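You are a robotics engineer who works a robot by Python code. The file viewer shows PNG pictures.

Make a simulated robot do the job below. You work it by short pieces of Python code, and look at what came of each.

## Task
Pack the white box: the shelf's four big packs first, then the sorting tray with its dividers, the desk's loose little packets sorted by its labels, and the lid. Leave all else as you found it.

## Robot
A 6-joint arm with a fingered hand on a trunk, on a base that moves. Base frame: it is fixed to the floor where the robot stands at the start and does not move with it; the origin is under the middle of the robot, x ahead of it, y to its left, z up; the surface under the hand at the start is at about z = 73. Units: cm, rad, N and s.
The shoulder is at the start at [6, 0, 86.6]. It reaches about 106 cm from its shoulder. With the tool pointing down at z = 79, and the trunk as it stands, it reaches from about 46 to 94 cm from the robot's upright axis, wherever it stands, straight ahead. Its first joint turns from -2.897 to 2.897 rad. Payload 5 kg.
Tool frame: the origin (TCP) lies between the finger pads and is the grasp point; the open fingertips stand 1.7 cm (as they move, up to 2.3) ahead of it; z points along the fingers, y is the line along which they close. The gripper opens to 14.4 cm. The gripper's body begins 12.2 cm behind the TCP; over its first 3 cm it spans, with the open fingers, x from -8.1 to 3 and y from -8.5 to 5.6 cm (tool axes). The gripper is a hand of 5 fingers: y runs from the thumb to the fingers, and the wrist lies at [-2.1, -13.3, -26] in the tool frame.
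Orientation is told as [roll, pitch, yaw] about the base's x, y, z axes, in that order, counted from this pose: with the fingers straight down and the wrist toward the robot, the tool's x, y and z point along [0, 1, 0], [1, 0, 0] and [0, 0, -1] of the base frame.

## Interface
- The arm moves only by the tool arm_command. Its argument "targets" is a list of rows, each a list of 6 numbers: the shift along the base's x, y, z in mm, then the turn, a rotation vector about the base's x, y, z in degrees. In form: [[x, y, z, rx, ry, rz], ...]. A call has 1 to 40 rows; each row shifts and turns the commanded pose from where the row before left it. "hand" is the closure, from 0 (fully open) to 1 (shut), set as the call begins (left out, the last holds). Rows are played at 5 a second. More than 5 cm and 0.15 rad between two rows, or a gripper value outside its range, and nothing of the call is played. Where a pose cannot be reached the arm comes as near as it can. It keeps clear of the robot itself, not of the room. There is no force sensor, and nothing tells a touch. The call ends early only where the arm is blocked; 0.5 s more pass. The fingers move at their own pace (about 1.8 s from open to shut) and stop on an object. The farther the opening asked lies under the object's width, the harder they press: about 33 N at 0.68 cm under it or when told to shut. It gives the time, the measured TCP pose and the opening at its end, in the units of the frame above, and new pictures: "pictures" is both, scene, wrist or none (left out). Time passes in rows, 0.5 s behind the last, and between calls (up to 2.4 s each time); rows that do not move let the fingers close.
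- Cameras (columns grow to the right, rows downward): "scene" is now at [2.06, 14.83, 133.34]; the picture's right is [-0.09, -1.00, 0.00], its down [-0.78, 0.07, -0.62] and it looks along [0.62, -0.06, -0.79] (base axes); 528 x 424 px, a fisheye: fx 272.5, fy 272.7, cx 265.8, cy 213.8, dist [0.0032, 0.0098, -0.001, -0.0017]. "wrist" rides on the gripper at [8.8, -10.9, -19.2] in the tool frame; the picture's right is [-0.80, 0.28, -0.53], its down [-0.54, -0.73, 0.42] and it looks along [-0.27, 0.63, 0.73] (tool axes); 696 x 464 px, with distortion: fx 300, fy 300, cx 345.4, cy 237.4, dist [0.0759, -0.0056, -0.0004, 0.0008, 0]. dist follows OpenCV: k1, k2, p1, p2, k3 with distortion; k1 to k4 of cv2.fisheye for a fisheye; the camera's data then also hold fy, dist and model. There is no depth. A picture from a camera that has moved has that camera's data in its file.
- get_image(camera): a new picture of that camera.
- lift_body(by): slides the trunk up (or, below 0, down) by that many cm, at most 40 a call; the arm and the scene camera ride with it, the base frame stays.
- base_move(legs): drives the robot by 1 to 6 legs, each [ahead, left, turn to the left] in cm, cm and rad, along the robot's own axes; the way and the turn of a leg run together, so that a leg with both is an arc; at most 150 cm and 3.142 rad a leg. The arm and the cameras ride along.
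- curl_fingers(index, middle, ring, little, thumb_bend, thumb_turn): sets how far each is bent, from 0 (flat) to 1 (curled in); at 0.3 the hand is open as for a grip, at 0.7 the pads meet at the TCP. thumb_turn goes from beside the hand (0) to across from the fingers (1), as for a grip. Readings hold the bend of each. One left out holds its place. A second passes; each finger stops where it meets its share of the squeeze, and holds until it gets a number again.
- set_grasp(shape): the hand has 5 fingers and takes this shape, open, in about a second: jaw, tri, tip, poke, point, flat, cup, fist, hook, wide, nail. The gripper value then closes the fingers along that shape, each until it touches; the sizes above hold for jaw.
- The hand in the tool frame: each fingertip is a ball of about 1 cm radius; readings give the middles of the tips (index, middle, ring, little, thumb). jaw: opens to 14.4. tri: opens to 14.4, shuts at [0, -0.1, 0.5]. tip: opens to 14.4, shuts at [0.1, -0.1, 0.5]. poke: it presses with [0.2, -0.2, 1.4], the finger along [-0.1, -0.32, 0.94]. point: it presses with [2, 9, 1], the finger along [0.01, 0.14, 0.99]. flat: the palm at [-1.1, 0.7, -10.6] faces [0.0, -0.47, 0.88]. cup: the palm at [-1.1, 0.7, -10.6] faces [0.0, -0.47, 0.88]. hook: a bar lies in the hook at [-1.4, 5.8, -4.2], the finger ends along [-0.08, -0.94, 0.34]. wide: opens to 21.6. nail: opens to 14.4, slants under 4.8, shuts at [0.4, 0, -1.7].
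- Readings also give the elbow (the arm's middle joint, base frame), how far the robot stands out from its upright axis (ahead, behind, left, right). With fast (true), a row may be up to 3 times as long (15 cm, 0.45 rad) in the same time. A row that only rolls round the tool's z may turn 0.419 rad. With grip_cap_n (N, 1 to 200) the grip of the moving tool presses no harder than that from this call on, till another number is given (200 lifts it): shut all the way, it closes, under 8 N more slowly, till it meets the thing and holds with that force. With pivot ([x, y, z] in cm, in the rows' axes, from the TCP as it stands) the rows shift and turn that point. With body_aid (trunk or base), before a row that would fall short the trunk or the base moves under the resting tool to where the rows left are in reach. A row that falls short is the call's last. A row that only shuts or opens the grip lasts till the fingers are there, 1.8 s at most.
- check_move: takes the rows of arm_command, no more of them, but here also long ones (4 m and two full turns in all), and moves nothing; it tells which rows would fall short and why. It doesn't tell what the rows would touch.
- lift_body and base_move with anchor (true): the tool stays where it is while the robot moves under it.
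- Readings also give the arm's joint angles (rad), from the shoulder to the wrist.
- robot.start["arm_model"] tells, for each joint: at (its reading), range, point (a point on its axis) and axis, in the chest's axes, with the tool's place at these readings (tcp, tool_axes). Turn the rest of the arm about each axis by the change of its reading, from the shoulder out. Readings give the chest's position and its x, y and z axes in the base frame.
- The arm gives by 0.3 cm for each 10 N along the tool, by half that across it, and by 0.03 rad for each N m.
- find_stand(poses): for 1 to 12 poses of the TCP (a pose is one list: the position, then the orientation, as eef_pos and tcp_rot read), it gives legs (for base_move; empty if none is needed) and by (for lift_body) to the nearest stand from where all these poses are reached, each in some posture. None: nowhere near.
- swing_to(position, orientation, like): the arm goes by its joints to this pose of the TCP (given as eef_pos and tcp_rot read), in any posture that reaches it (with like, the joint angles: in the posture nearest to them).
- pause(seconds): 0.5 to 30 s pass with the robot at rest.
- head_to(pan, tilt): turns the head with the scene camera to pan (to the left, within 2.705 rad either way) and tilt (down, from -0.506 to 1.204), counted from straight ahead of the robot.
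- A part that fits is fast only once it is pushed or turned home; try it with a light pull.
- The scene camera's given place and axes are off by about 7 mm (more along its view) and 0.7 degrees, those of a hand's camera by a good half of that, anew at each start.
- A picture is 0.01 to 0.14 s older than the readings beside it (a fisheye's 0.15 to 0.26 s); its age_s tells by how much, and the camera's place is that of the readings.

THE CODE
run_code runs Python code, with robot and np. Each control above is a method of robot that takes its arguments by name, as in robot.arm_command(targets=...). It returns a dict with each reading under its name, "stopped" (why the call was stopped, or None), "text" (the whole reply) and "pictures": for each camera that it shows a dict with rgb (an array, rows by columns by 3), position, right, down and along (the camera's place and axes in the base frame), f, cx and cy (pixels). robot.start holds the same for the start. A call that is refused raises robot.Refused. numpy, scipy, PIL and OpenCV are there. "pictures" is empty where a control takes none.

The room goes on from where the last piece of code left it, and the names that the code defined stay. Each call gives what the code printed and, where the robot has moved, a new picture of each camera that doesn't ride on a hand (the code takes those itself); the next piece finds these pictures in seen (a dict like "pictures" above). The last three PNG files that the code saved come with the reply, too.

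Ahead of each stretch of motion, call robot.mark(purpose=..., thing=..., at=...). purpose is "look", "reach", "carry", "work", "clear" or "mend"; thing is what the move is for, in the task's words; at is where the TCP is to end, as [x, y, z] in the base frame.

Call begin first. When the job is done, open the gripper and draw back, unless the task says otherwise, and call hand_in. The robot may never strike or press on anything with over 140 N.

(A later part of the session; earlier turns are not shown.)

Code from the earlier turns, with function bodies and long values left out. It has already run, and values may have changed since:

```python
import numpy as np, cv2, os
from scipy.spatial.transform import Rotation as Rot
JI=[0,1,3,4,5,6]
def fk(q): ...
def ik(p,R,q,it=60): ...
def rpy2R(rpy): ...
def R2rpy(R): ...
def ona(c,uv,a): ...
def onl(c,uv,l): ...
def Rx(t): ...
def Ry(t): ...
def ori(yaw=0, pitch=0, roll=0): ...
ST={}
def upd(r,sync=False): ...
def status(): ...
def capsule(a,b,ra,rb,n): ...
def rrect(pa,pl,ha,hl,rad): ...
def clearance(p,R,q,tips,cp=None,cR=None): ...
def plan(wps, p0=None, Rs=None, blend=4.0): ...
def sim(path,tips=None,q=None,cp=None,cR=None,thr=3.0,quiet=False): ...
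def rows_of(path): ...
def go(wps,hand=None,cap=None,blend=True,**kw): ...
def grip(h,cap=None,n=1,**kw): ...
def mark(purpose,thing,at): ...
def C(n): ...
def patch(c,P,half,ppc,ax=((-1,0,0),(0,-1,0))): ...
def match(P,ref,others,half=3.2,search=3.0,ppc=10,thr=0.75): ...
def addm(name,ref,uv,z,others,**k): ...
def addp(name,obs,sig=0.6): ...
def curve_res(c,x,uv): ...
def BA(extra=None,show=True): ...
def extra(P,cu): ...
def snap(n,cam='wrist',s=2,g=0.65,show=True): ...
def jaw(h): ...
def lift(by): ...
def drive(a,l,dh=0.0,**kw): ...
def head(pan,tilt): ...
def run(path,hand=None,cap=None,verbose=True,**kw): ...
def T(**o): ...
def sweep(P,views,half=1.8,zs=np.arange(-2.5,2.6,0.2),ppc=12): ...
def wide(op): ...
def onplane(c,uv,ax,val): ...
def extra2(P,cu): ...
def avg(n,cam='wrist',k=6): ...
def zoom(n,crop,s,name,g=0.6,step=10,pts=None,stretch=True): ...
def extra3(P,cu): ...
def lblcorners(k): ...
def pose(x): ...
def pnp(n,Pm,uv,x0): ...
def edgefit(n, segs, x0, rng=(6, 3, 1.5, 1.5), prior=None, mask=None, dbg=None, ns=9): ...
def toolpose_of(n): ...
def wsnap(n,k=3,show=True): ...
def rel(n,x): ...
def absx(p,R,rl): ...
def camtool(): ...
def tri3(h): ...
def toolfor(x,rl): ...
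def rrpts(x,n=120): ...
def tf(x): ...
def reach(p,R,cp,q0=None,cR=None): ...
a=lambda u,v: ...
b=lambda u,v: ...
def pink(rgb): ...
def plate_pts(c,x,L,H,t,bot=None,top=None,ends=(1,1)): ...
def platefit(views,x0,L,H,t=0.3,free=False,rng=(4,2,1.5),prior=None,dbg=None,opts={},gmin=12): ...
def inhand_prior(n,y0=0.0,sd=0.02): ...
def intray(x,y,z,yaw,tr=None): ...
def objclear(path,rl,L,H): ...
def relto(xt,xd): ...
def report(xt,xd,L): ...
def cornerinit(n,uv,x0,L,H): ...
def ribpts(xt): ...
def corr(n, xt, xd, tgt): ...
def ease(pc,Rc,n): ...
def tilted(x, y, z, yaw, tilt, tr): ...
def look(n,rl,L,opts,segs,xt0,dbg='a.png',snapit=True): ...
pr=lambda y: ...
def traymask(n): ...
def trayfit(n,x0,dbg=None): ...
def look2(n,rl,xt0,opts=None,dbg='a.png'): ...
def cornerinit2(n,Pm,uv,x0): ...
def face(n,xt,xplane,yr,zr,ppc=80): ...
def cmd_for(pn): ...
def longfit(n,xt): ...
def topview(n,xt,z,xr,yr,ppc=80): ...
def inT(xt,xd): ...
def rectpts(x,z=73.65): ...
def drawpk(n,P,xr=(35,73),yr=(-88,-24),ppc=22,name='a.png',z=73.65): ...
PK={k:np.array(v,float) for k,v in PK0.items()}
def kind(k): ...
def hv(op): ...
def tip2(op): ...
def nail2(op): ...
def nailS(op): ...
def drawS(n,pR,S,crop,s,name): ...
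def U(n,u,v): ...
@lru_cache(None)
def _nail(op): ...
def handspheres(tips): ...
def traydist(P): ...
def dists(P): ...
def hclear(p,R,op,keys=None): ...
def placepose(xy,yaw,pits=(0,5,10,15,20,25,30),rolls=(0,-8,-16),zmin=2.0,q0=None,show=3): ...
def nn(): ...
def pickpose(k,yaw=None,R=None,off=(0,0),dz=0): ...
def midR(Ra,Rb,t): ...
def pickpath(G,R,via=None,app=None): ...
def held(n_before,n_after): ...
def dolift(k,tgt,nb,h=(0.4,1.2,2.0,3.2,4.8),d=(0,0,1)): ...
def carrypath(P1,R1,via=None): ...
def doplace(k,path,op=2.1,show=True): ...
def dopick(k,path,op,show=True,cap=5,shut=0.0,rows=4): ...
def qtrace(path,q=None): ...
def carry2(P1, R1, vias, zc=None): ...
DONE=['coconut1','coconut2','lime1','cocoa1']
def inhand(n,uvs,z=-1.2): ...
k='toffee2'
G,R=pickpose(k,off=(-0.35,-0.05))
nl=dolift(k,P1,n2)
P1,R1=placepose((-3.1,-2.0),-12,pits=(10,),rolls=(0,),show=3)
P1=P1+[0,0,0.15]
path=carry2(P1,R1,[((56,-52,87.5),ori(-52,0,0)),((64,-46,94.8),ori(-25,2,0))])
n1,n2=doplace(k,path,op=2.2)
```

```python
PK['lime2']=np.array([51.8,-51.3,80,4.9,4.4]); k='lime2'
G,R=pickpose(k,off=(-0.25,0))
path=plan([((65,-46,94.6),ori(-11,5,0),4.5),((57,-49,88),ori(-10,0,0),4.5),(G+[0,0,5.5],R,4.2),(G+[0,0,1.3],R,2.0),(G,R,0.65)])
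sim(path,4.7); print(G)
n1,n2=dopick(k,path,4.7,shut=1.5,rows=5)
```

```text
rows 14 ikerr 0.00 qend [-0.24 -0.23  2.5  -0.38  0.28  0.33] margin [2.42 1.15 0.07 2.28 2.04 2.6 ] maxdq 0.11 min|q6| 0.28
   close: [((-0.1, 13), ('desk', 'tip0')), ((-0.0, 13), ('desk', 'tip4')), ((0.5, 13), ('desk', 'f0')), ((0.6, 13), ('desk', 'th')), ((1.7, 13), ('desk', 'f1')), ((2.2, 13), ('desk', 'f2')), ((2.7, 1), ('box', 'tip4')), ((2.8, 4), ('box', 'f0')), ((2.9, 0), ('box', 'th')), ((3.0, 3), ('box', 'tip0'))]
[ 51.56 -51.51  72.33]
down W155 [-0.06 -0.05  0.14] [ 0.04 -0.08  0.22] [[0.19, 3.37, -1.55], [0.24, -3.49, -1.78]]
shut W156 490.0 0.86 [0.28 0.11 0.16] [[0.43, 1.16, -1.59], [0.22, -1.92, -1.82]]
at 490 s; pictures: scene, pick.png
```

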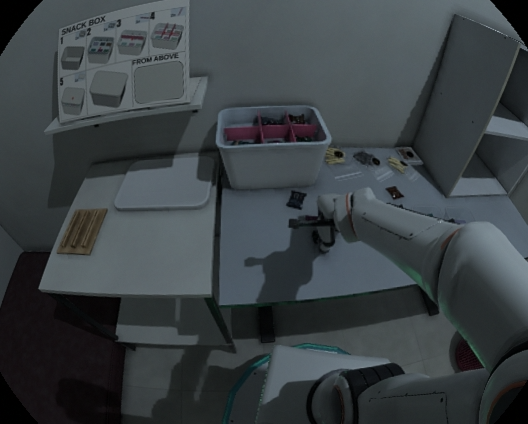

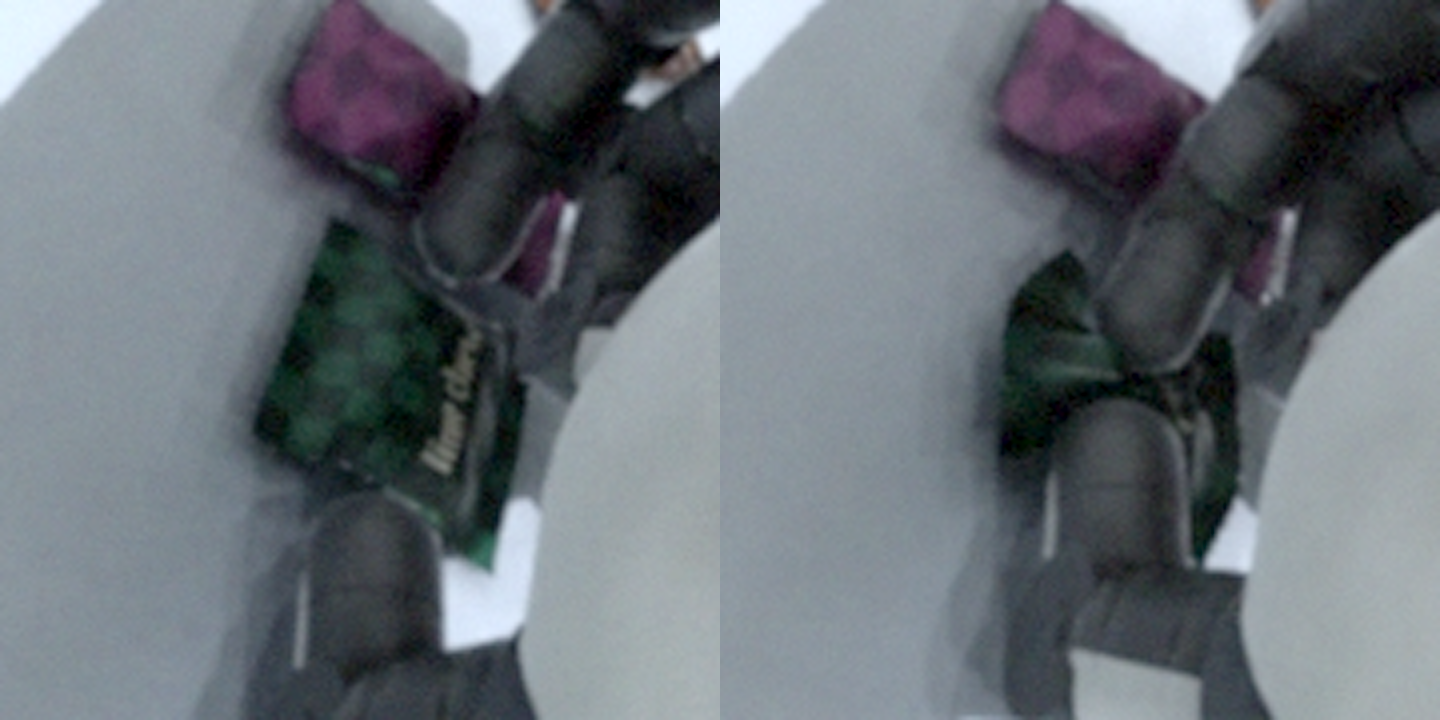

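```python
P1,R1=placepose((-6.5,-10.0),-5,pits=(-10,-5,0),rolls=(0,-5),show=3); P1=P1+[0,0,0.25]
nl=dolift(k,P1,n2)
path=carry2(P1,R1,[((55.5,-51,87.5),ori(-8,-4,0)),((64,-50.5,94.6),ori(-6,-8,0))])
sim(path,1.2)
```

```text
place z 4.7 pitch -10 roll 0 wall 10.4 ledge 18.9 q6 1.16
   place z 4.7 pitch -10 roll -5 wall 10.4 ledge 17.2 q6 1.16
   place z 5.0 pitch -5 roll 0 wall 10.6 ledge 19.3 q6 1.01
lifted W157 0.74 (np.float64(0.8214563862928349), 5136, 5069)
rows 12 ikerr 0.00 qend [-0.26  0.37  1.31 -0.36  1.17 -0.25] margin [2.6  1.15 0.13 2.47 1.62 2.72] maxdq 0.18 min|q6| 0.45
   close: [((0.3, 11), ('box', 'th')), ((0.5, 11), ('tray', 'th')), ((0.6, 11), ('div', 'f0')), ((0.7, 11), ('tray', 'f2')), ((0.8, 11), ('box', 'f2')), ((1.0, 11), ('tray', 'tip4')), ((1.3, 11), ('div', 'f1')), ((1.5, 11), ('box', 'f3')), ((1.7, 10), ('box', 'tip4')), ((2.0, 11), ('tray', 'f3'))]
at 492 s; pictures: scene, lift.png
```

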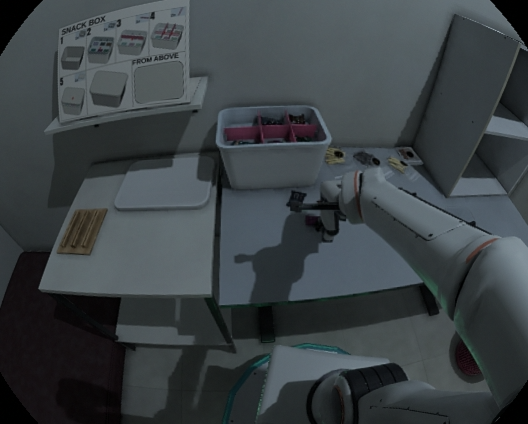

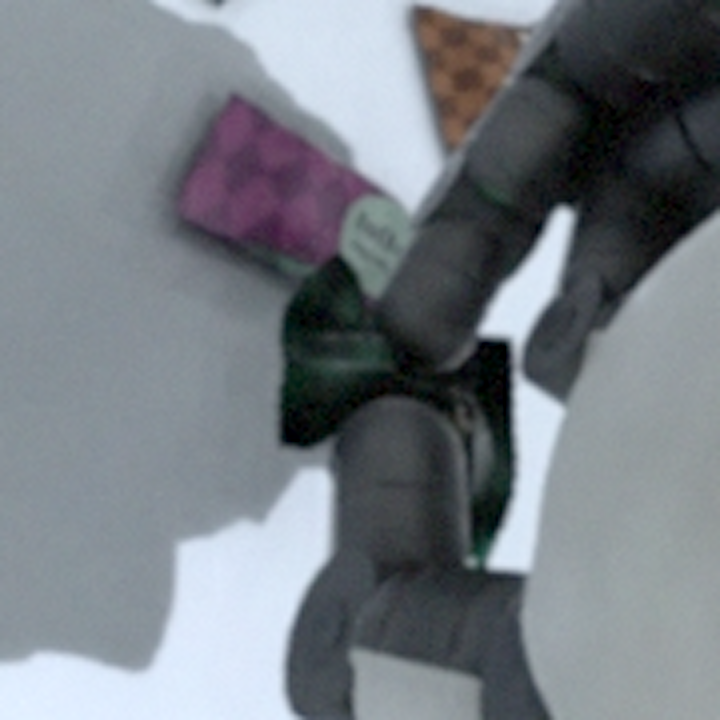

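```python
n1,n2=doplace(k,path,op=2.3)
DONE.append(k)
drawpk(n2,{kk:v for kk,v in PK.items() if kk not in DONE},xr=(48,72),yr=(-86,-42),ppc=25)
```

```text
over W158 [ 0.17 -0.05 -0.1 ]
released W159
at 498 s; pictures: scene, place.png, a.png
```

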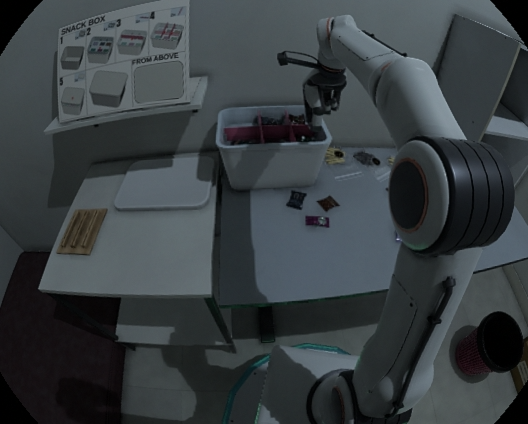

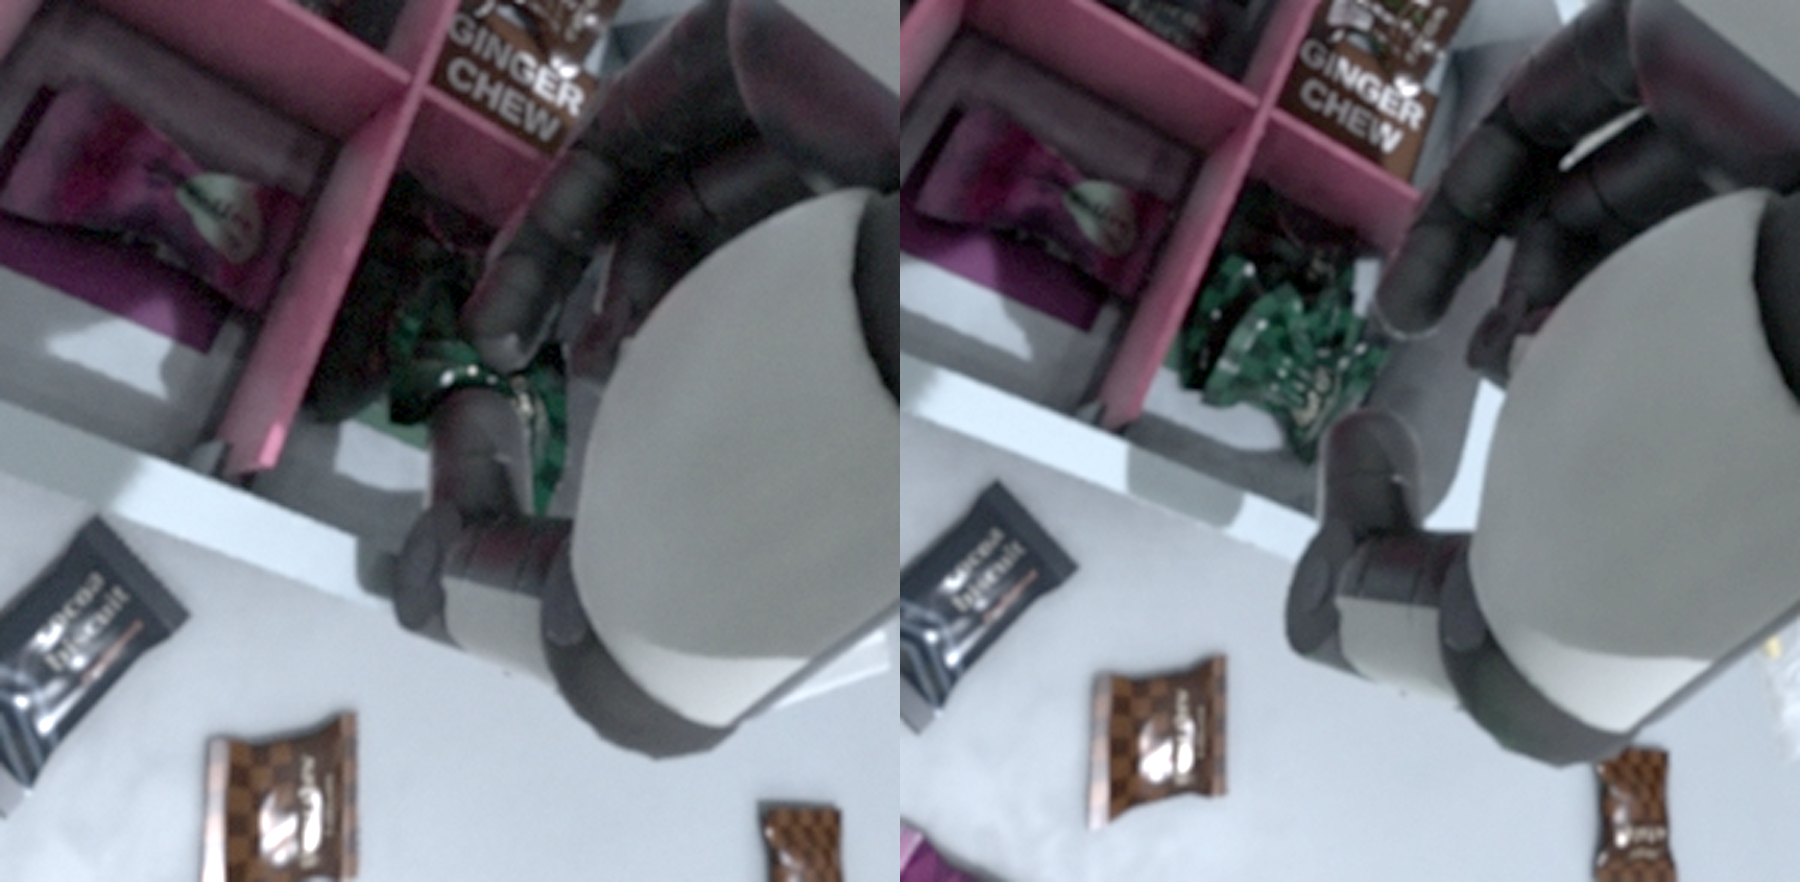

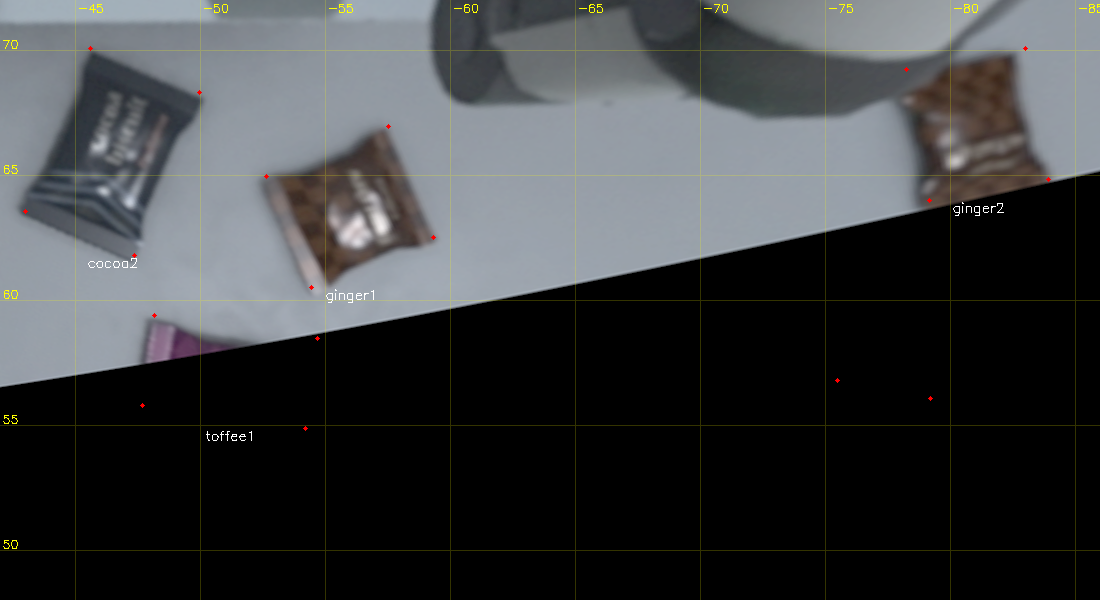

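```python
drawpk('W157',{kk:v for kk,v in PK.items() if kk not in DONE},xr=(48,72),yr=(-64,-42),ppc=35)
k='toffee1'; G,R=pickpose(k)
path=plan([((63,-50.5,94.4),ori(-6,-6,0),4.5),((58,-51,88),ori(-8,-2,0),4.5),(G+[0,0,5.5],R,4.2),(G+[0,0,1.3],R,2.0),(G,R,0.65)])
sim(path,4.4); print(G)
```

```text
rows 13 ikerr 0.00 qend [-0.24 -0.07  2.34 -0.29  0.27  0.22] margin [2.6  1.26 0.23 2.46 1.58 2.71] maxdq 0.18 min|q6| 0.27
   close: [((-0.1, 12), ('desk', 'tip0')), ((-0.0, 12), ('desk', 'tip4')), ((0.5, 12), ('desk', 'f0')), ((0.6, 12), ('desk', 'th')), ((1.7, 12), ('desk', 'f1')), ((1.8, 4), ('box', 'f0')), ((2.0, 4), ('tray', 'f0')), ((2.2, 12), ('desk', 'f2')), ((2.5, 2), ('box', 'tip0')), ((2.9, 2), ('tray', 'tip0'))]
[ 57.14 -51.41  72.33]
at 498 s; pictures: a.png
```

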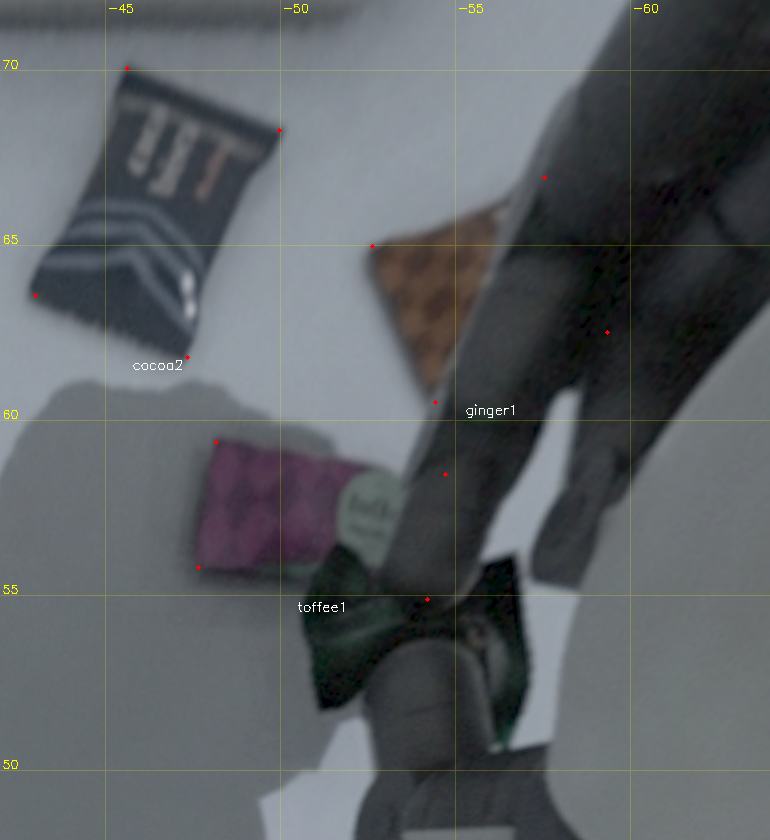

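```python
path=plan([((62,-50.5,94.6),ori(-6,-6,0),4.5),((57,-51,88.5),ori(-8,-2,0),4.5),(G+[0,0,5.5],R,4.2),(G+[0,0,1.3],R,2.0),(G,R,0.65)])
sim(path,4.4)
n1,n2=dopick(k,path,4.4,shut=1.4,rows=5)
```

```text
rows 13 ikerr 0.00 qend [-0.24 -0.07  2.34 -0.29  0.27  0.22] margin [2.6  1.24 0.23 2.46 1.58 2.71] maxdq 0.18 min|q6| 0.27
   close: [((-0.1, 12), ('desk', 'tip0')), ((-0.0, 12), ('desk', 'tip4')), ((0.5, 12), ('desk', 'f0')), ((0.6, 12), ('desk', 'th')), ((1.7, 12), ('desk', 'f1')), ((2.2, 12), ('desk', 'f2')), ((2.8, 4), ('box', 'f0')), ((2.9, 2), ('box', 'tip0'))]
down W160 [0.12 0.12 0.  ] [ 0.07 -0.02 -0.02] [[0.23, 3.15, -1.71], [0.2, -3.37, -1.79]]
shut W161 503.5 0.85 [0.18 0.   0.02] [[0.5, 1.1, -1.58], [0.28, -1.93, -1.81]]
at 504 s; pictures: scene, pick.png
```

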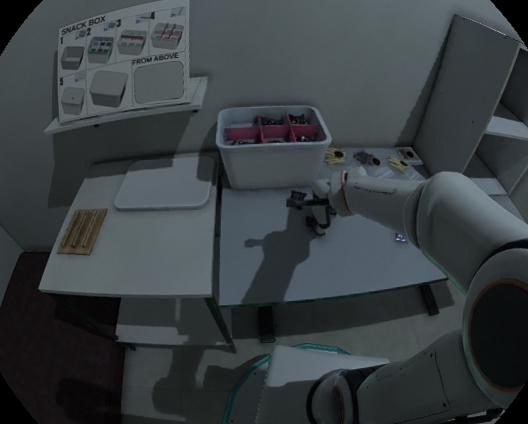

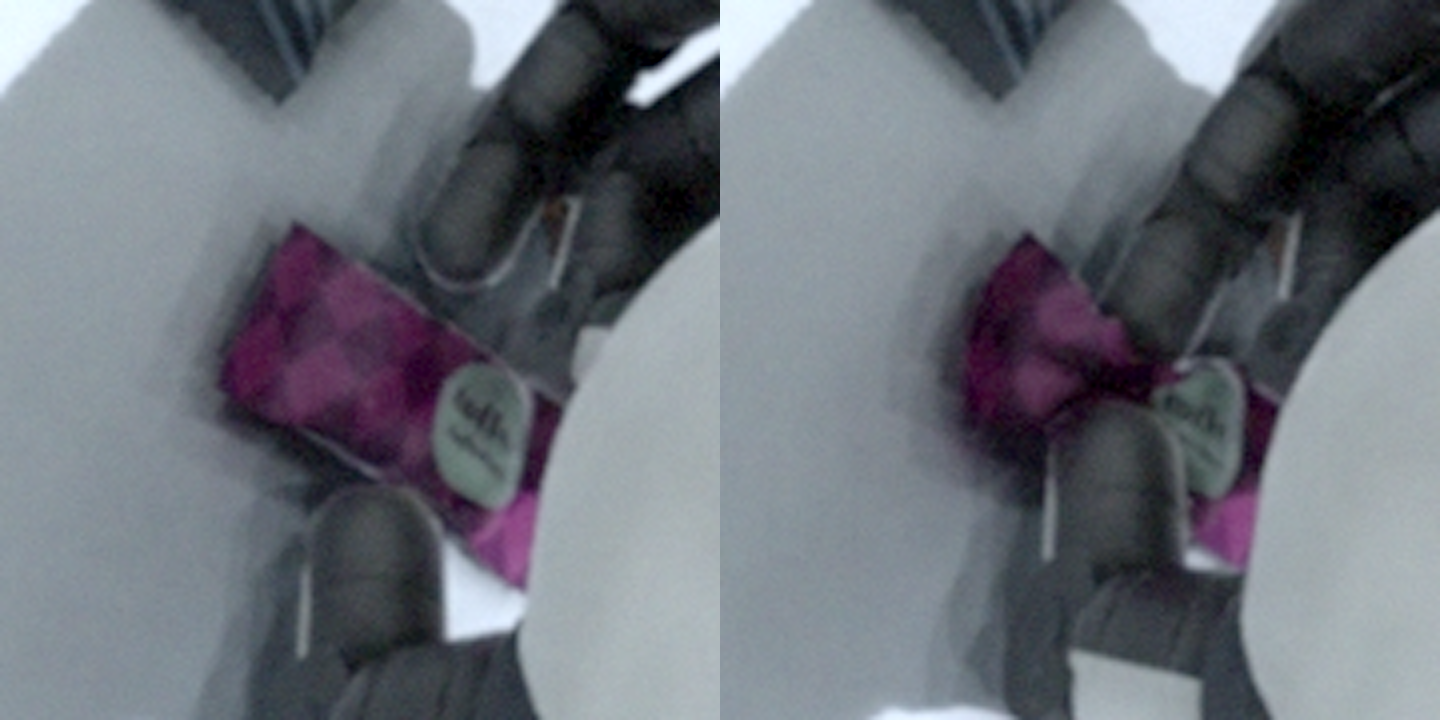

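```python
P1,R1=placepose((-6.9,-1.2),-5,pits=(-10,-5,0),rolls=(0,-5),show=3); P1=P1+[0,0,0.25]
nl=dolift(k,P1,n2)
path=carry2(P1,R1,[((58.5,-48.5,87.5),ori(-7,-4,0)),((64,-44.5,94.8),ori(-6,-8,0))])
sim(path,1.2)
```

```text
place z 4.8 pitch -10 roll 0 wall 10.7 ledge 11.7 q6 1.18
   place z 4.8 pitch -10 roll -5 wall 10.7 ledge 10.1 q6 1.21
   place z 5.2 pitch -5 roll 0 wall 11.0 ledge 12.4 q6 1.04
lifted W162 0.79 (np.float64(0.8180653427290199), 4683, 4650)
rows 12 ikerr 0.00 qend [-0.41  0.37  1.3  -0.45  1.19 -0.08] margin [2.45 1.3  0.28 2.39 1.6  2.89] maxdq 0.16 min|q6| 0.42
   close: [((0.3, 11), ('box', 'th')), ((0.4, 11), ('tray', 'th')), ((0.7, 11), ('tray', 'tip4')), ((0.9, 11), ('div', 'f0')), ((1.1, 11), ('div', 'f2')), ((1.3, 10), ('box', 'tip4')), ((1.7, 3), ('box', 'f0')), ((1.7, 11), ('div', 'f1')), ((1.9, 3), ('tray', 'f0')), ((2.7, 6), ('box', 'tip0'))]
at 506 s; pictures: scene, lift.png
```

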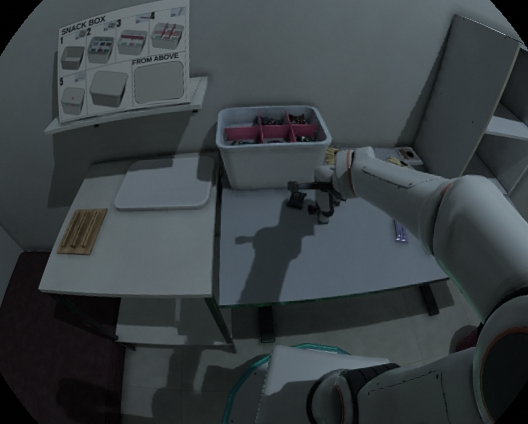

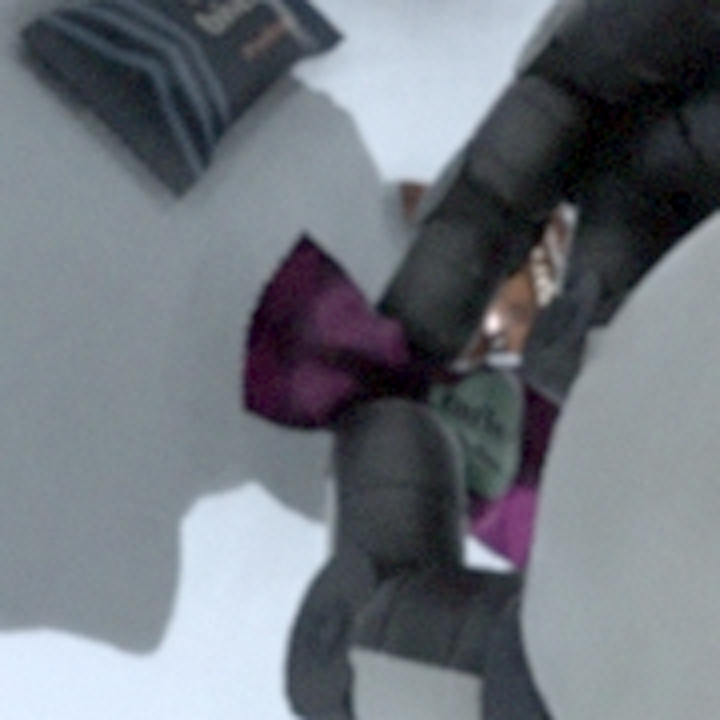

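```python
P1=P1+[0,0.2,0]
path=carry2(P1,R1,[((57.3,-48.5,88),ori(-7,-4,0)),((63.5,-44.5,95),ori(-6,-8,0))])
sim(path,1.2)
n1,n2=doplace(k,path,op=2.2)
DONE.append(k)
```

```text
rows 12 ikerr 0.00 qend [-0.42  0.37  1.3  -0.46  1.19 -0.08] margin [2.45 1.27 0.28 2.38 1.59 2.89] maxdq 0.17 min|q6| 0.42
   close: [((0.3, 11), ('box', 'th')), ((0.4, 11), ('tray', 'th')), ((0.7, 11), ('tray', 'tip4')), ((0.9, 11), ('div', 'f0')), ((1.1, 11), ('div', 'f2')), ((1.3, 10), ('box', 'tip4')), ((1.7, 11), ('div', 'f1')), ((2.8, 3), ('box', 'f0')), ((2.8, 6), ('box', 'tip0')), ((2.9, 11), ('div', 'f3'))]
over W163 [ 0.17  0.08 -0.06]
released W164
at 512 s; pictures: scene, place.png
```

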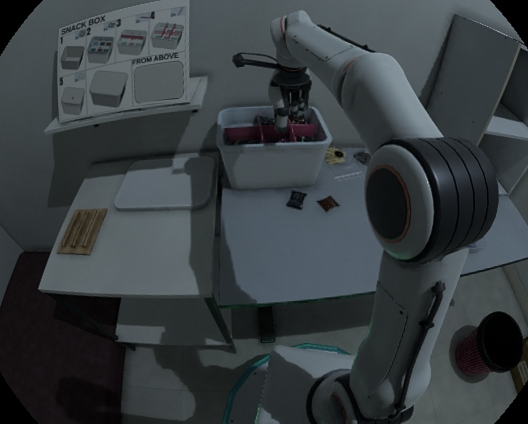

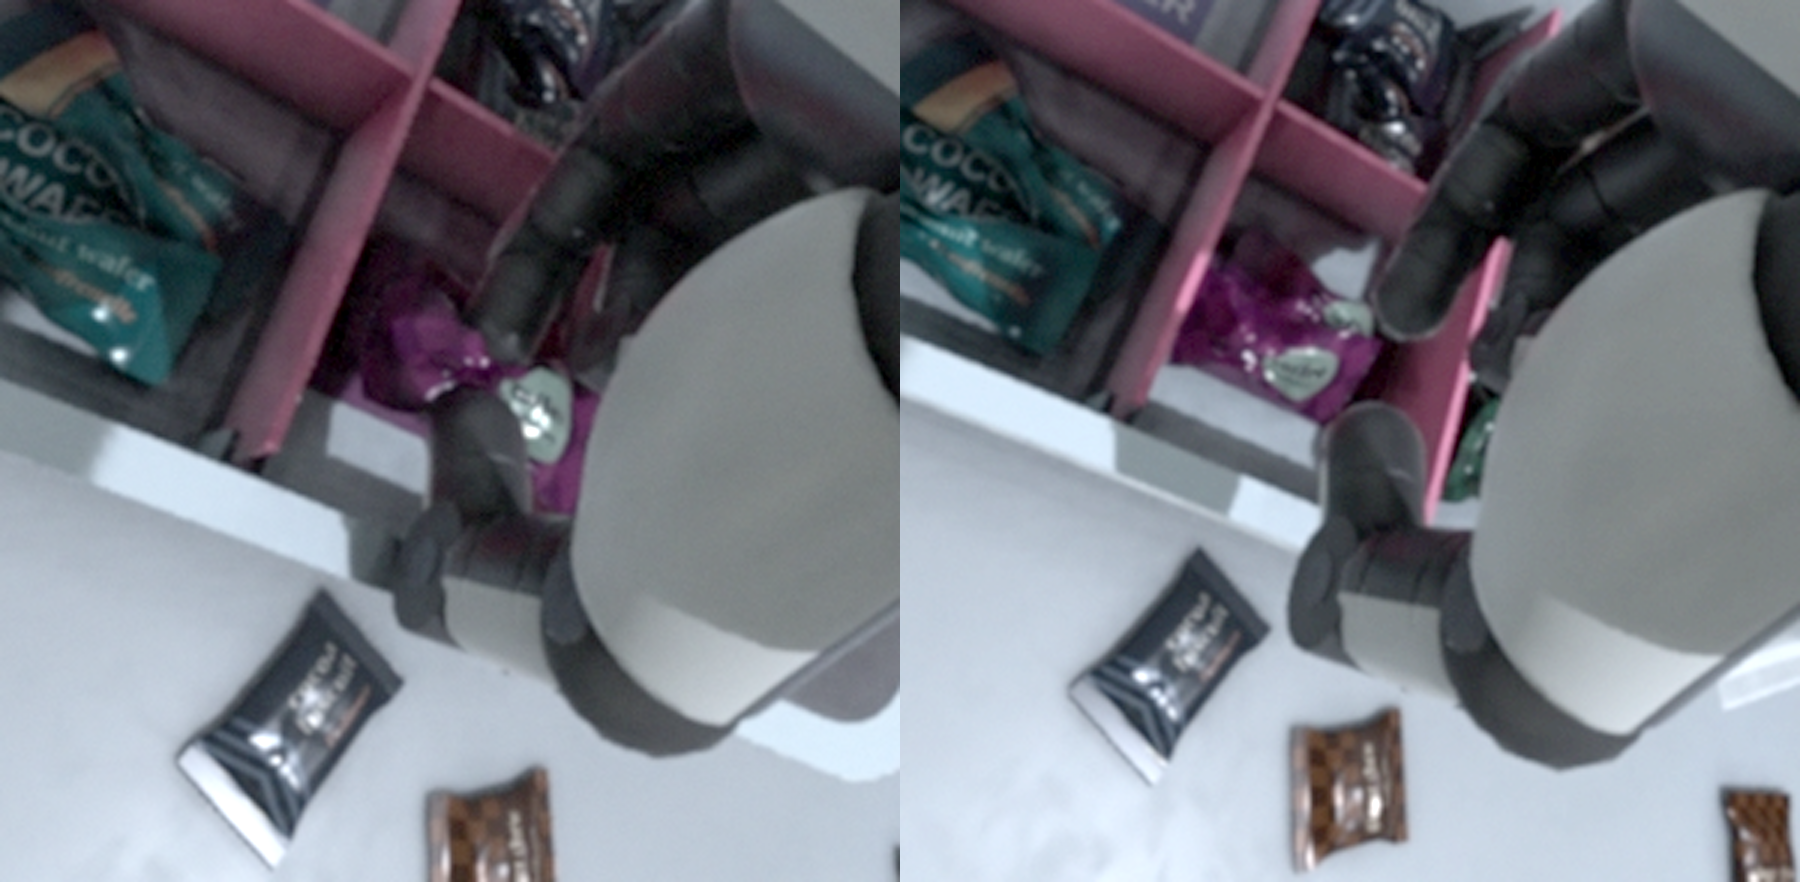

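```python
def ytilt(yaw,t): return ori(yaw)@Rot.from_euler('y',t,degrees=True).as_matrix()
def evalpick(k,yaw,t,op=5.0,off=(0,0)):
    R=ytilt(yaw,t); G,R=pickpose(k,R=R,off=off)
    o=hclear(G,R,op); 
    q,e=reach(G,R,ST['cp'],ST['q'])
    cl=clearance(G,R,q,op,ST['cp'],ST['cR'])
    w=sorted([(round(float(v),1),kk) for kk,v in cl.items() if v<2.5 and kk not in(('desk','tip0'),('desk','tip4'))])[:6]
    up5=min(hclear(G+[0,0,dz],R,op,('box','tray','tub1'))[kk] for dz in (2,5) for kk in ('box','tub1'))
    print(k,'yaw',yaw,'t',t,'z',R[:,2].round(2),'e %.2f'%e,'q',q[JI].round(2),'up %.1f'%up5,w)
for yaw in (22,12,2):
    for t in (0,-15,15): evalpick('ginger1',yaw,t)
evalpick('ginger1',-68,0,5.6)
for yaw in (68,-112):
    for t in (0,-15,-25,15,25): evalpick('cocoa2',yaw,t)
evalpick('ginger2',-80,0); evalpick('ginger2',10,0,5.6)
```

```text
ginger1 yaw 22 t 0 z [ 0.  0. -1.] e 0.00 q [ 0.01  0.2   2.02  0.66  0.63 -1.48] up -1.4 [(-0.9, ('box', 'f0')), (0.5, ('desk', 'f0')), (0.6, ('desk', 'th')), (1.7, ('desk', 'f1')), (2.0, ('box', 'palm')), (2.1, ('box', 'f1'))]
ginger1 yaw 22 t -15 z [ 0.1  -0.24 -0.97] e 0.00 q [-0.11  0.11  2.14  0.54  0.3  -1.27] up -1.4 [(-0.8, ('box', 'f0')), (0.4, ('desk', 'f0')), (0.6, ('desk', 'th')), (1.8, ('box', 'f1')), (2.0, ('box', 'palm')), (2.1, ('box', 'f2'))]
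ginger1 yaw 22 t 15 z [-0.1   0.24 -0.97] e 0.00 q [ 0.1   0.32  1.89  0.66  0.94 -1.55] up -1.5 [(-0.8, ('box', 'f0')), (0.5, ('desk', 'f0')), (0.6, ('desk', 'th')), (1.1, ('desk', 'f2')), (1.3, ('desk', 'f1')), (2.0, ('desk', 'f3'))]
ginger1 yaw 12 t 0 z [ 0.  0. -1.] e 0.00 q [-0.03  0.16  2.07  0.62  0.48 -1.2 ] up -1.5 [(-0.6, ('box', 'f0')), (0.5, ('desk', 'f0')), (0.6, ('desk', 'th')), (1.7, ('desk', 'f1')), (2.0, ('box', 'palm')), (2.2, ('desk', 'f2'))]
ginger1 yaw 12 t -15 z [ 0.05 -0.25 -0.97] e 0.00 q [-0.17  0.1   2.15 -0.05  0.23 -0.48] up -1.3 [(-1.0, ('box', 'f0')), (0.4, ('desk', 'f0')), (0.6, ('desk', 'th')), (1.8, ('box', 'f1')), (1.9, ('box', 'palm')), (2.1, ('desk', 'f1'))]
ginger1 yaw 12 t 15 z [-0.05  0.25 -0.97] e 0.00 q [ 0.09  0.26  1.98  0.75  0.78 -1.4 ] up -0.9 [(-0.1, ('box', 'f0')), (0.5, ('desk', 'f0')), (0.6, ('desk', 'th')), (1.1, ('desk', 'f2')), (1.3, ('desk', 'f1')), (2.0, ('desk', 'f3'))]
ginger1 yaw 2 t 0 z [ 0.  0. -1.] e 0.00 q [-0.08  0.13  2.11  0.42  0.35 -0.78] up -0.6 [(0.2, ('box', 'f0')), (0.5, ('desk', 'f0')), (0.6, ('desk', 'th')), (1.7, ('desk', 'f1')), (2.1, ('box', 'palm')), (2.2, ('desk', 'f2'))]
ginger1 yaw 2 t -15 z [ 0.01 -0.26 -0.97] e 0.00 q [-0.22  0.11  2.14 -0.68  0.3   0.28] up -1.3 [(-0.5, ('box', 'f0')), (0.4, ('desk', 'f0')), (0.6, ('desk', 'th')), (1.5, ('box', 'palm')), (2.0, ('box', 'f1')), (2.1, ('desk', 'f1'))]
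ginger1 yaw 2 t 15 z [-0.01  0.26 -0.97] e 0.00 q [ 0.06  0.2   2.06  0.81  0.62 -1.23] up 0.2 [(0.5, ('desk', 'f0')), (0.6, ('desk', 'th')), (1.0, ('box', 'f0')), (1.1, ('desk', 'f2')), (1.3, ('desk', 'f1')), (2.0, ('desk', 'f3'))]
ginger1 yaw -68 t 0 z [ 0.  0. -1.] e 0.00 q [-0.39  0.26  1.94 -1.1   1.08  1.5 ] up 0.0 [(-0.7, ('tray', 'cam')), (-0.6, ('box', 'cam')), (0.5, ('desk', 'f0')), (0.6, ('desk', 'th')), (1.7, ('desk', 'f1')), (1.8, ('box', 'stalk'))]
cocoa2 yaw 68 t 0 z [ 0.  0. -1.] e 0.00 q [-0.11  0.44  1.68  0.43  1.2  -2.11] up -3.1 [(-7.7, ('tray', 'palm')), (-3.0, ('box', 'palm')), (-1.6, ('box', 'f2')), (-1.2, ('box', 'f3')), (-1.1, ('box', 'tip3')), (-0.6, ('div', 'palm'))]
cocoa2 yaw 68 t -15 z [ 0.24 -0.1  -0.97] e 0.00 q [-0.13  0.29  1.91  0.67  0.88 -2.28] up -2.8 [(-2.3, ('box', 'palm')), (-1.7, ('tray', 'palm')), (-1.3, ('box', 'f3')), (-0.3, ('box', 'f2')), (-0.2, ('div', 'palm')), (0.4, ('desk', 'f0'))]
cocoa2 yaw 68 t -25 z [ 0.39 -0.16 -0.91] e 0.00 q [-0.16  0.21  2.05  0.92  0.69 -2.5 ] up -1.4 [(-0.8, ('box', 'f3')), (-0.6, ('box', 'palm')), (0.2, ('tray', 'palm')), (0.3, ('box', 'f2')), (0.4, ('desk', 'f0')), (0.5, ('desk', 'th'))]
cocoa2 yaw 68 t 15 z [-0.24  0.1  -0.97] e 0.00 q [-0.09  0.62  1.44  0.27  1.53 -2.03] up -3.2 [(-8.8, ('tray', 'palm')), (-3.5, ('box', 'palm')), (-2.7, ('tray', 'wrist')), (-2.4, ('box', 'wrist')), (-1.7, ('box', 'f1')), (-1.2, ('box', 'f2'))]
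cocoa2 yaw 68 t 25 z [-0.39  0.16 -0.91] e 0.00 q [-0.08  0.75  1.27  0.17  1.76 -2.  ] up -3.4 [(-9.0, ('tray', 'palm')), (-3.5, ('box', 'palm')), (-3.1, ('tray', 'wrist')), (-2.7, ('box', 'wrist')), (-1.6, ('box', 'f1')), (-1.4, ('box', 'f2'))]
cocoa2 yaw -112 t 0 z [ 0.  0. -1.] e 0.00 q [-0.55  0.63  1.39 -1.1   1.88  1.74] up -1.4 [(-2.0, ('box', 'wrist')), (-1.7, ('tray', 'wrist')), (-1.4, ('tray', 'palm')), (-1.4, ('tray', 'th')), (-1.2, ('box', 'palm')), (-0.7, ('box', 'th'))]
cocoa2 yaw -112 t -15 z [-0.24  0.1  -0.97] e 0.00 q [-0.5   0.79  1.13 -1.21  2.24  1.3 ] up -3.3 [(-8.1, ('tray', 'palm')), (-3.9, ('tray', 'wrist')), (-3.4, ('box', 'palm')), (-3.2, ('box', 'wrist')), (-2.9, ('box', 'th')), (-2.0, ('div', 'cam'))]
cocoa2 yaw -112 t -25 z [-0.39  0.16 -0.91] e 0.00 q [-0.46  0.93  0.91 -1.42  2.59  0.9 ] up -2.8 [(-6.6, ('tray', 'palm')), (-2.6, ('box', 'palm')), (-2.3, ('div', 'palm')), (-2.3, ('tray', 'cam')), (-2.0, ('box', 'th')), (-1.9, ('div', 'wrist'))]
cocoa2 yaw -112 t 15 z [ 0.24 -0.1  -0.97] e 0.00 q [-0.62  0.51  1.61 -1.14  1.63  2.13] up 1.0 [(-0.8, ('box', 'stalk')), (-0.7, ('tray', 'stalk')), (-0.0, ('div', 'cam')), (-0.0, ('div', 'stalk')), (0.5, ('desk', 'f0')), (0.6, ('desk', 'th'))]
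cocoa2 yaw -112 t 25 z [ 0.39 -0.16 -0.91] e 0.00 q [-0.66  0.47  1.73 -1.22  1.52  2.4 ] up 1.2 [(-0.8, ('box', 'cam')), (-0.3, ('box', 'stalk')), (-0.3, ('tray', 'cam')), (-0.1, ('tray', 'stalk')), (0.3, ('desk', 'f2')), (0.4, ('desk', 'f0'))]
ginger2 yaw -80 t 0 z [ 0.  0. -1.] e 0.00 q [ 0.04  0.48  1.62 -1.04  1.    1.26] up 5.8 [(0.5, ('desk', 'f0')), (0.6, ('desk', 'th')), (1.7, ('desk', 'f1')), (2.2, ('desk', 'f2'))]
ginger2 yaw 10 t 0 z [ 0.  0. -1.] e 0.00 q [ 0.38  0.51  1.57  0.51  0.85 -1.54] up 3.5 [(0.5, ('desk', 'f0')), (0.6, ('desk', 'th')), (1.7, ('desk', 'f1')), (2.2, ('desk', 'f2'))]
at 512 s; pictures: none, as the robot has not moved
```

```python
def evalpick2(k,yaw,t,sx=0,op=5.0,d=None):
    R=ytilt(yaw,t); ax=np.radians(PK[k][2]); u=np.array([np.cos(ax),np.sin(ax)])
    G,R=pickpose(k,R=R,off=u*sx)
    q,e=reach(G,R,ST['cp'],ST['q'])
    cl=clearance(G,R,q,op,ST['cp'],ST['cR'])
    b=min(v for kk,v in cl.items() if kk[0] in('box','tray','div','tub1')); bk=min((v,kk) for kk,v in cl.items() if kk[0] in('box','tray','div','tub1'))[1]
    dk=min(v for kk,v in cl.items() if kk[0]=='desk' and kk[1] not in('tip0','tip4','f0','th'))
    return b,bk,dk,e,q
for sx in (0,-0.7):
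  for yaw in (22,14,8,2):
    for t in (10,15,20):
        b,bk,dk,e,q=evalpick2('ginger1',yaw,t,sx); print('g1',sx,yaw,t,'box %.1f'%b,bk,'desk %.1f'%dk,q[JI].round(2))
for t in (0,10,20):
    b,bk,dk,e,q=evalpick2('ginger1',-68,t,0,5.7); print('g1 -68',t,'box %.1f'%b,bk,'desk %.1f'%dk,q[JI].round(2))
for sx in (0,-1.0):
  for yaw in (68,78):
    for t in (-30,-38,-45):
        b,bk,dk,e,q=evalpick2('cocoa2',yaw,t,sx); print('c2',sx,yaw,t,'box %.1f'%b,bk,'desk %.1f'%dk,'e %.2f'%e,q[JI].round(2))
```

```text
g1 0 22 10 box -0.9 ('box', 'f0') desk 1.4 [ 0.08  0.28  1.93  0.66  0.84 -1.54]
g1 0 22 15 box -0.8 ('box', 'f0') desk 1.1 [ 0.1   0.32  1.89  0.66  0.94 -1.55]
g1 0 22 20 box -0.7 ('box', 'f0') desk 0.7 [ 0.13  0.37  1.85  0.65  1.04 -1.57]
g1 0 14 10 box -0.4 ('box', 'f0') desk 1.4 [ 0.06  0.24  2.    0.71  0.71 -1.39]
g1 0 14 15 box -0.3 ('box', 'f0') desk 1.1 [ 0.09  0.27  1.96  0.73  0.81 -1.43]
g1 0 14 20 box -0.1 ('box', 'f0') desk 0.7 [ 0.12  0.32  1.93  0.74  0.91 -1.47]
g1 0 8 10 box 0.1 ('box', 'f0') desk 1.4 [ 0.04  0.2   2.04  0.73  0.62 -1.27]
g1 0 8 15 box 0.3 ('box', 'f0') desk 1.1 [ 0.08  0.24  2.01  0.78  0.71 -1.34]
g1 0 8 20 box 0.6 ('box', 'f0') desk 0.7 [ 0.11  0.27  1.99  0.8   0.81 -1.39]
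g1 0 2 10 box 0.7 ('box', 'f0') desk 1.4 [ 0.02  0.18  2.08  0.73  0.52 -1.13]
g1 0 2 15 box 1.0 ('box', 'f0') desk 1.1 [ 0.06  0.2   2.06  0.81  0.62 -1.23]
g1 0 2 20 box 1.3 ('box', 'f0') desk 0.7 [ 0.1   0.24  2.04  0.86  0.71 -1.3 ]
g1 -0.7 22 10 box -0.7 ('box', 'f0') desk 1.4 [ 0.09  0.29  1.92  0.66  0.85 -1.54]
g1 -0.7 22 15 box -0.6 ('box', 'f0') desk 1.1 [ 0.11  0.34  1.88  0.65  0.95 -1.56]
g1 -0.7 22 20 box -0.4 ('box', 'f0') desk 0.7 [ 0.14  0.38  1.83  0.64  1.05 -1.57]
g1 -0.7 14 10 box -0.1 ('box', 'f0') desk 1.4 [ 0.07  0.25  1.98  0.71  0.73 -1.4 ]
g1 -0.7 14 15 box 0.1 ('box', 'f0') desk 1.1 [ 0.1   0.29  1.95  0.72  0.82 -1.44]
g1 -0.7 14 20 box 0.3 ('box', 'f0') desk 0.7 [ 0.13  0.33  1.91  0.73  0.92 -1.47]
g1 -0.7 8 10 box 0.5 ('box', 'f0') desk 1.4 [ 0.05  0.22  2.02  0.73  0.63 -1.28]
g1 -0.7 8 15 box 0.7 ('box', 'f0') desk 1.1 [ 0.09  0.25  2.    0.77  0.73 -1.34]
g1 -0.7 8 20 box 1.0 ('box', 'f0') desk 0.7 [ 0.12  0.29  1.97  0.79  0.82 -1.39]
g1 -0.7 2 10 box 1.2 ('box', 'f0') desk 1.4 [ 0.03  0.19  2.06  0.73  0.53 -1.14]
g1 -0.7 2 15 box 1.5 ('box', 'f0') desk 1.1 [ 0.07  0.22  2.04  0.8   0.63 -1.23]
g1 -0.7 2 20 box 1.8 ('box', 'f0') desk 0.7 [ 0.11  0.25  2.02  0.85  0.72 -1.3 ]
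g1 -68 0 box -0.7 ('tray', 'cam') desk 1.7 [-0.39  0.26  1.94 -1.1   1.08  1.5 ]
g1 -68 10 box 2.4 ('box', 'cam') desk 1.4 [-0.37  0.18  2.07 -1.14  0.86  1.75]
g1 -68 20 box 5.5 ('box', 'cam') desk 0.7 [-0.34  0.11  2.2  -1.27  0.66  2.07]
c2 0 68 -30 box -0.3 ('box', 'f3') desk 2.2 e 0.00 [-0.17  0.18  2.11  1.09  0.62 -2.67]
c2 0 68 -38 box 0.5 ('box', 'f3') desk 2.3 e 0.00 [-0.19  0.14  2.21  1.44  0.53 -3.04]
c2 0 68 -45 box 1.3 ('box', 'f3') desk 2.2 e 0.00 [-0.2   0.12  2.29  1.81  0.53 -3.46]
c2 0 78 -30 box -0.1 ('box', 'f3') desk 2.2 e 0.00 [-0.12  0.23  2.05  0.95  0.81 -2.8 ]
c2 0 78 -38 box 0.8 ('box', 'f3') desk 2.3 e 0.00 [-0.12  0.18  2.16  1.22  0.73 -3.09]
c2 0 78 -45 box 1.6 ('box', 'f3') desk 2.2 e 0.00 [-0.12  0.16  2.24  1.48  0.72 -3.41]
c2 -1.0 68 -30 box 0.6 ('box', 'f3') desk 2.2 e 0.00 [-0.17  0.15  2.14  1.1   0.61 -2.67]
c2 -1.0 68 -38 box 1.4 ('box', 'f3') desk 2.3 e 0.00 [-0.19  0.11  2.24  1.46  0.53 -3.05]
c2 -1.0 68 -45 box 2.2 ('box', 'f3') desk 2.2 e 0.00 [-0.21  0.1   2.32  1.83  0.53 -3.47]
c2 -1.0 78 -30 box 0.9 ('box', 'f3') desk 2.2 e 0.00 [-0.12  0.2   2.08  0.97  0.8  -2.81]
c2 -1.0 78 -38 box 1.7 ('box', 'f3') desk 2.3 e 0.00 [-0.13  0.16  2.19  1.24  0.73 -3.1 ]
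c2 -1.0 78 -45 box 2.5 ('box', 'f3') desk 2.2 e 0.00 [-0.13  0.14  2.27  1.5   0.71 -3.42]
at 512 s; pictures: none, as the robot has not moved
```

```python
k='ginger1'; R=ytilt(6,15); ax=np.radians(112); u=np.array([np.cos(ax),np.sin(ax)])
G,R=pickpose(k,R=R,off=u*-0.45+[-0.05,0.05])
print(G,R[:,2])
path=plan([((62,-47,94.8),ori(-2,-5,4),4.5),((57.5,-55,88),ytilt(4,11),4.5),(G+[-2.2,-1.6,5.5],R,4.2),(G+[-0.15,-0.25,1.5],R,2.0),(G,R,0.65)])
sim(path,5.0)
for p,Rr in path[-9:]: print(p.round(1), {kk:round(v,1) for kk,v in hclear(p,Rr,5.0,('box','tray','desk')).items()})
```

```text
[ 63.86 -56.13  72.33] [-0.03  0.26 -0.97]
rows 15 ikerr 0.00 qend [ 0.08  0.23  2.02  0.79  0.69 -1.3 ] margin [2.44 1.32 0.53 2.08 1.56 1.7 ] maxdq 0.25 min|q6| 0.69
   close: [((-0.1, 14), ('desk', 'tip0')), ((-0.0, 14), ('desk', 'tip4')), ((0.5, 14), ('desk', 'f0')), ((0.6, 14), ('desk', 'th')), ((0.8, 14), ('box', 'f0')), ((1.1, 14), ('desk', 'f2')), ((1.3, 14), ('desk', 'f1')), ((1.4, 7), ('tray', 'f0')), ((2.0, 14), ('desk', 'f3')), ((2.8, 10), ('tray', 'palm'))]
[ 58.6 -55.5  85.7] {'desk': 13.3, 'box': 2.2, 'tray': 2.1}
[ 59.9 -56.6  82.1] {'desk': 9.7, 'box': 2.2, 'tray': 1.4}
[ 61.3 -57.3  78.8] {'desk': 6.4, 'box': 2.2, 'tray': 1.9}
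[ 62.3 -57.3  76.5] {'desk': 4.1, 'box': 1.9, 'tray': 3.2}
[ 63.2 -56.7  74.9] {'desk': 2.5, 'box': 1.3, 'tray': 2.8}
[ 63.7 -56.4  73.7] {'desk': 1.3, 'box': 0.9, 'tray': 4.2}
[ 63.8 -56.2  73. ] {'desk': 0.5, 'box': 0.8, 'tray': 4.0}
[ 63.8 -56.2  72.5] {'desk': 0.1, 'box': 0.8, 'tray': 6.0}
[ 63.9 -56.1  72.3] {'desk': -0.1, 'box': 0.8, 'tray': 6.0}
at 512 s; pictures: none, as the robot has not moved
```

```python
n1,n2=dopick(k,path,5.0,shut=1.6,rows=5)
```

```text
down W165 [ 0.01 -0.2   0.34] [ 0.19 -0.26  0.47] [[0.17, 3.58, -1.49], [0.24, -3.68, -1.63]]
shut W166 517.4 1.18 [ 0.24 -0.01  0.01] [[0.47, 1.41, -1.55], [0.26, -2.02, -1.91]]
at 518 s; pictures: scene, pick.png
```

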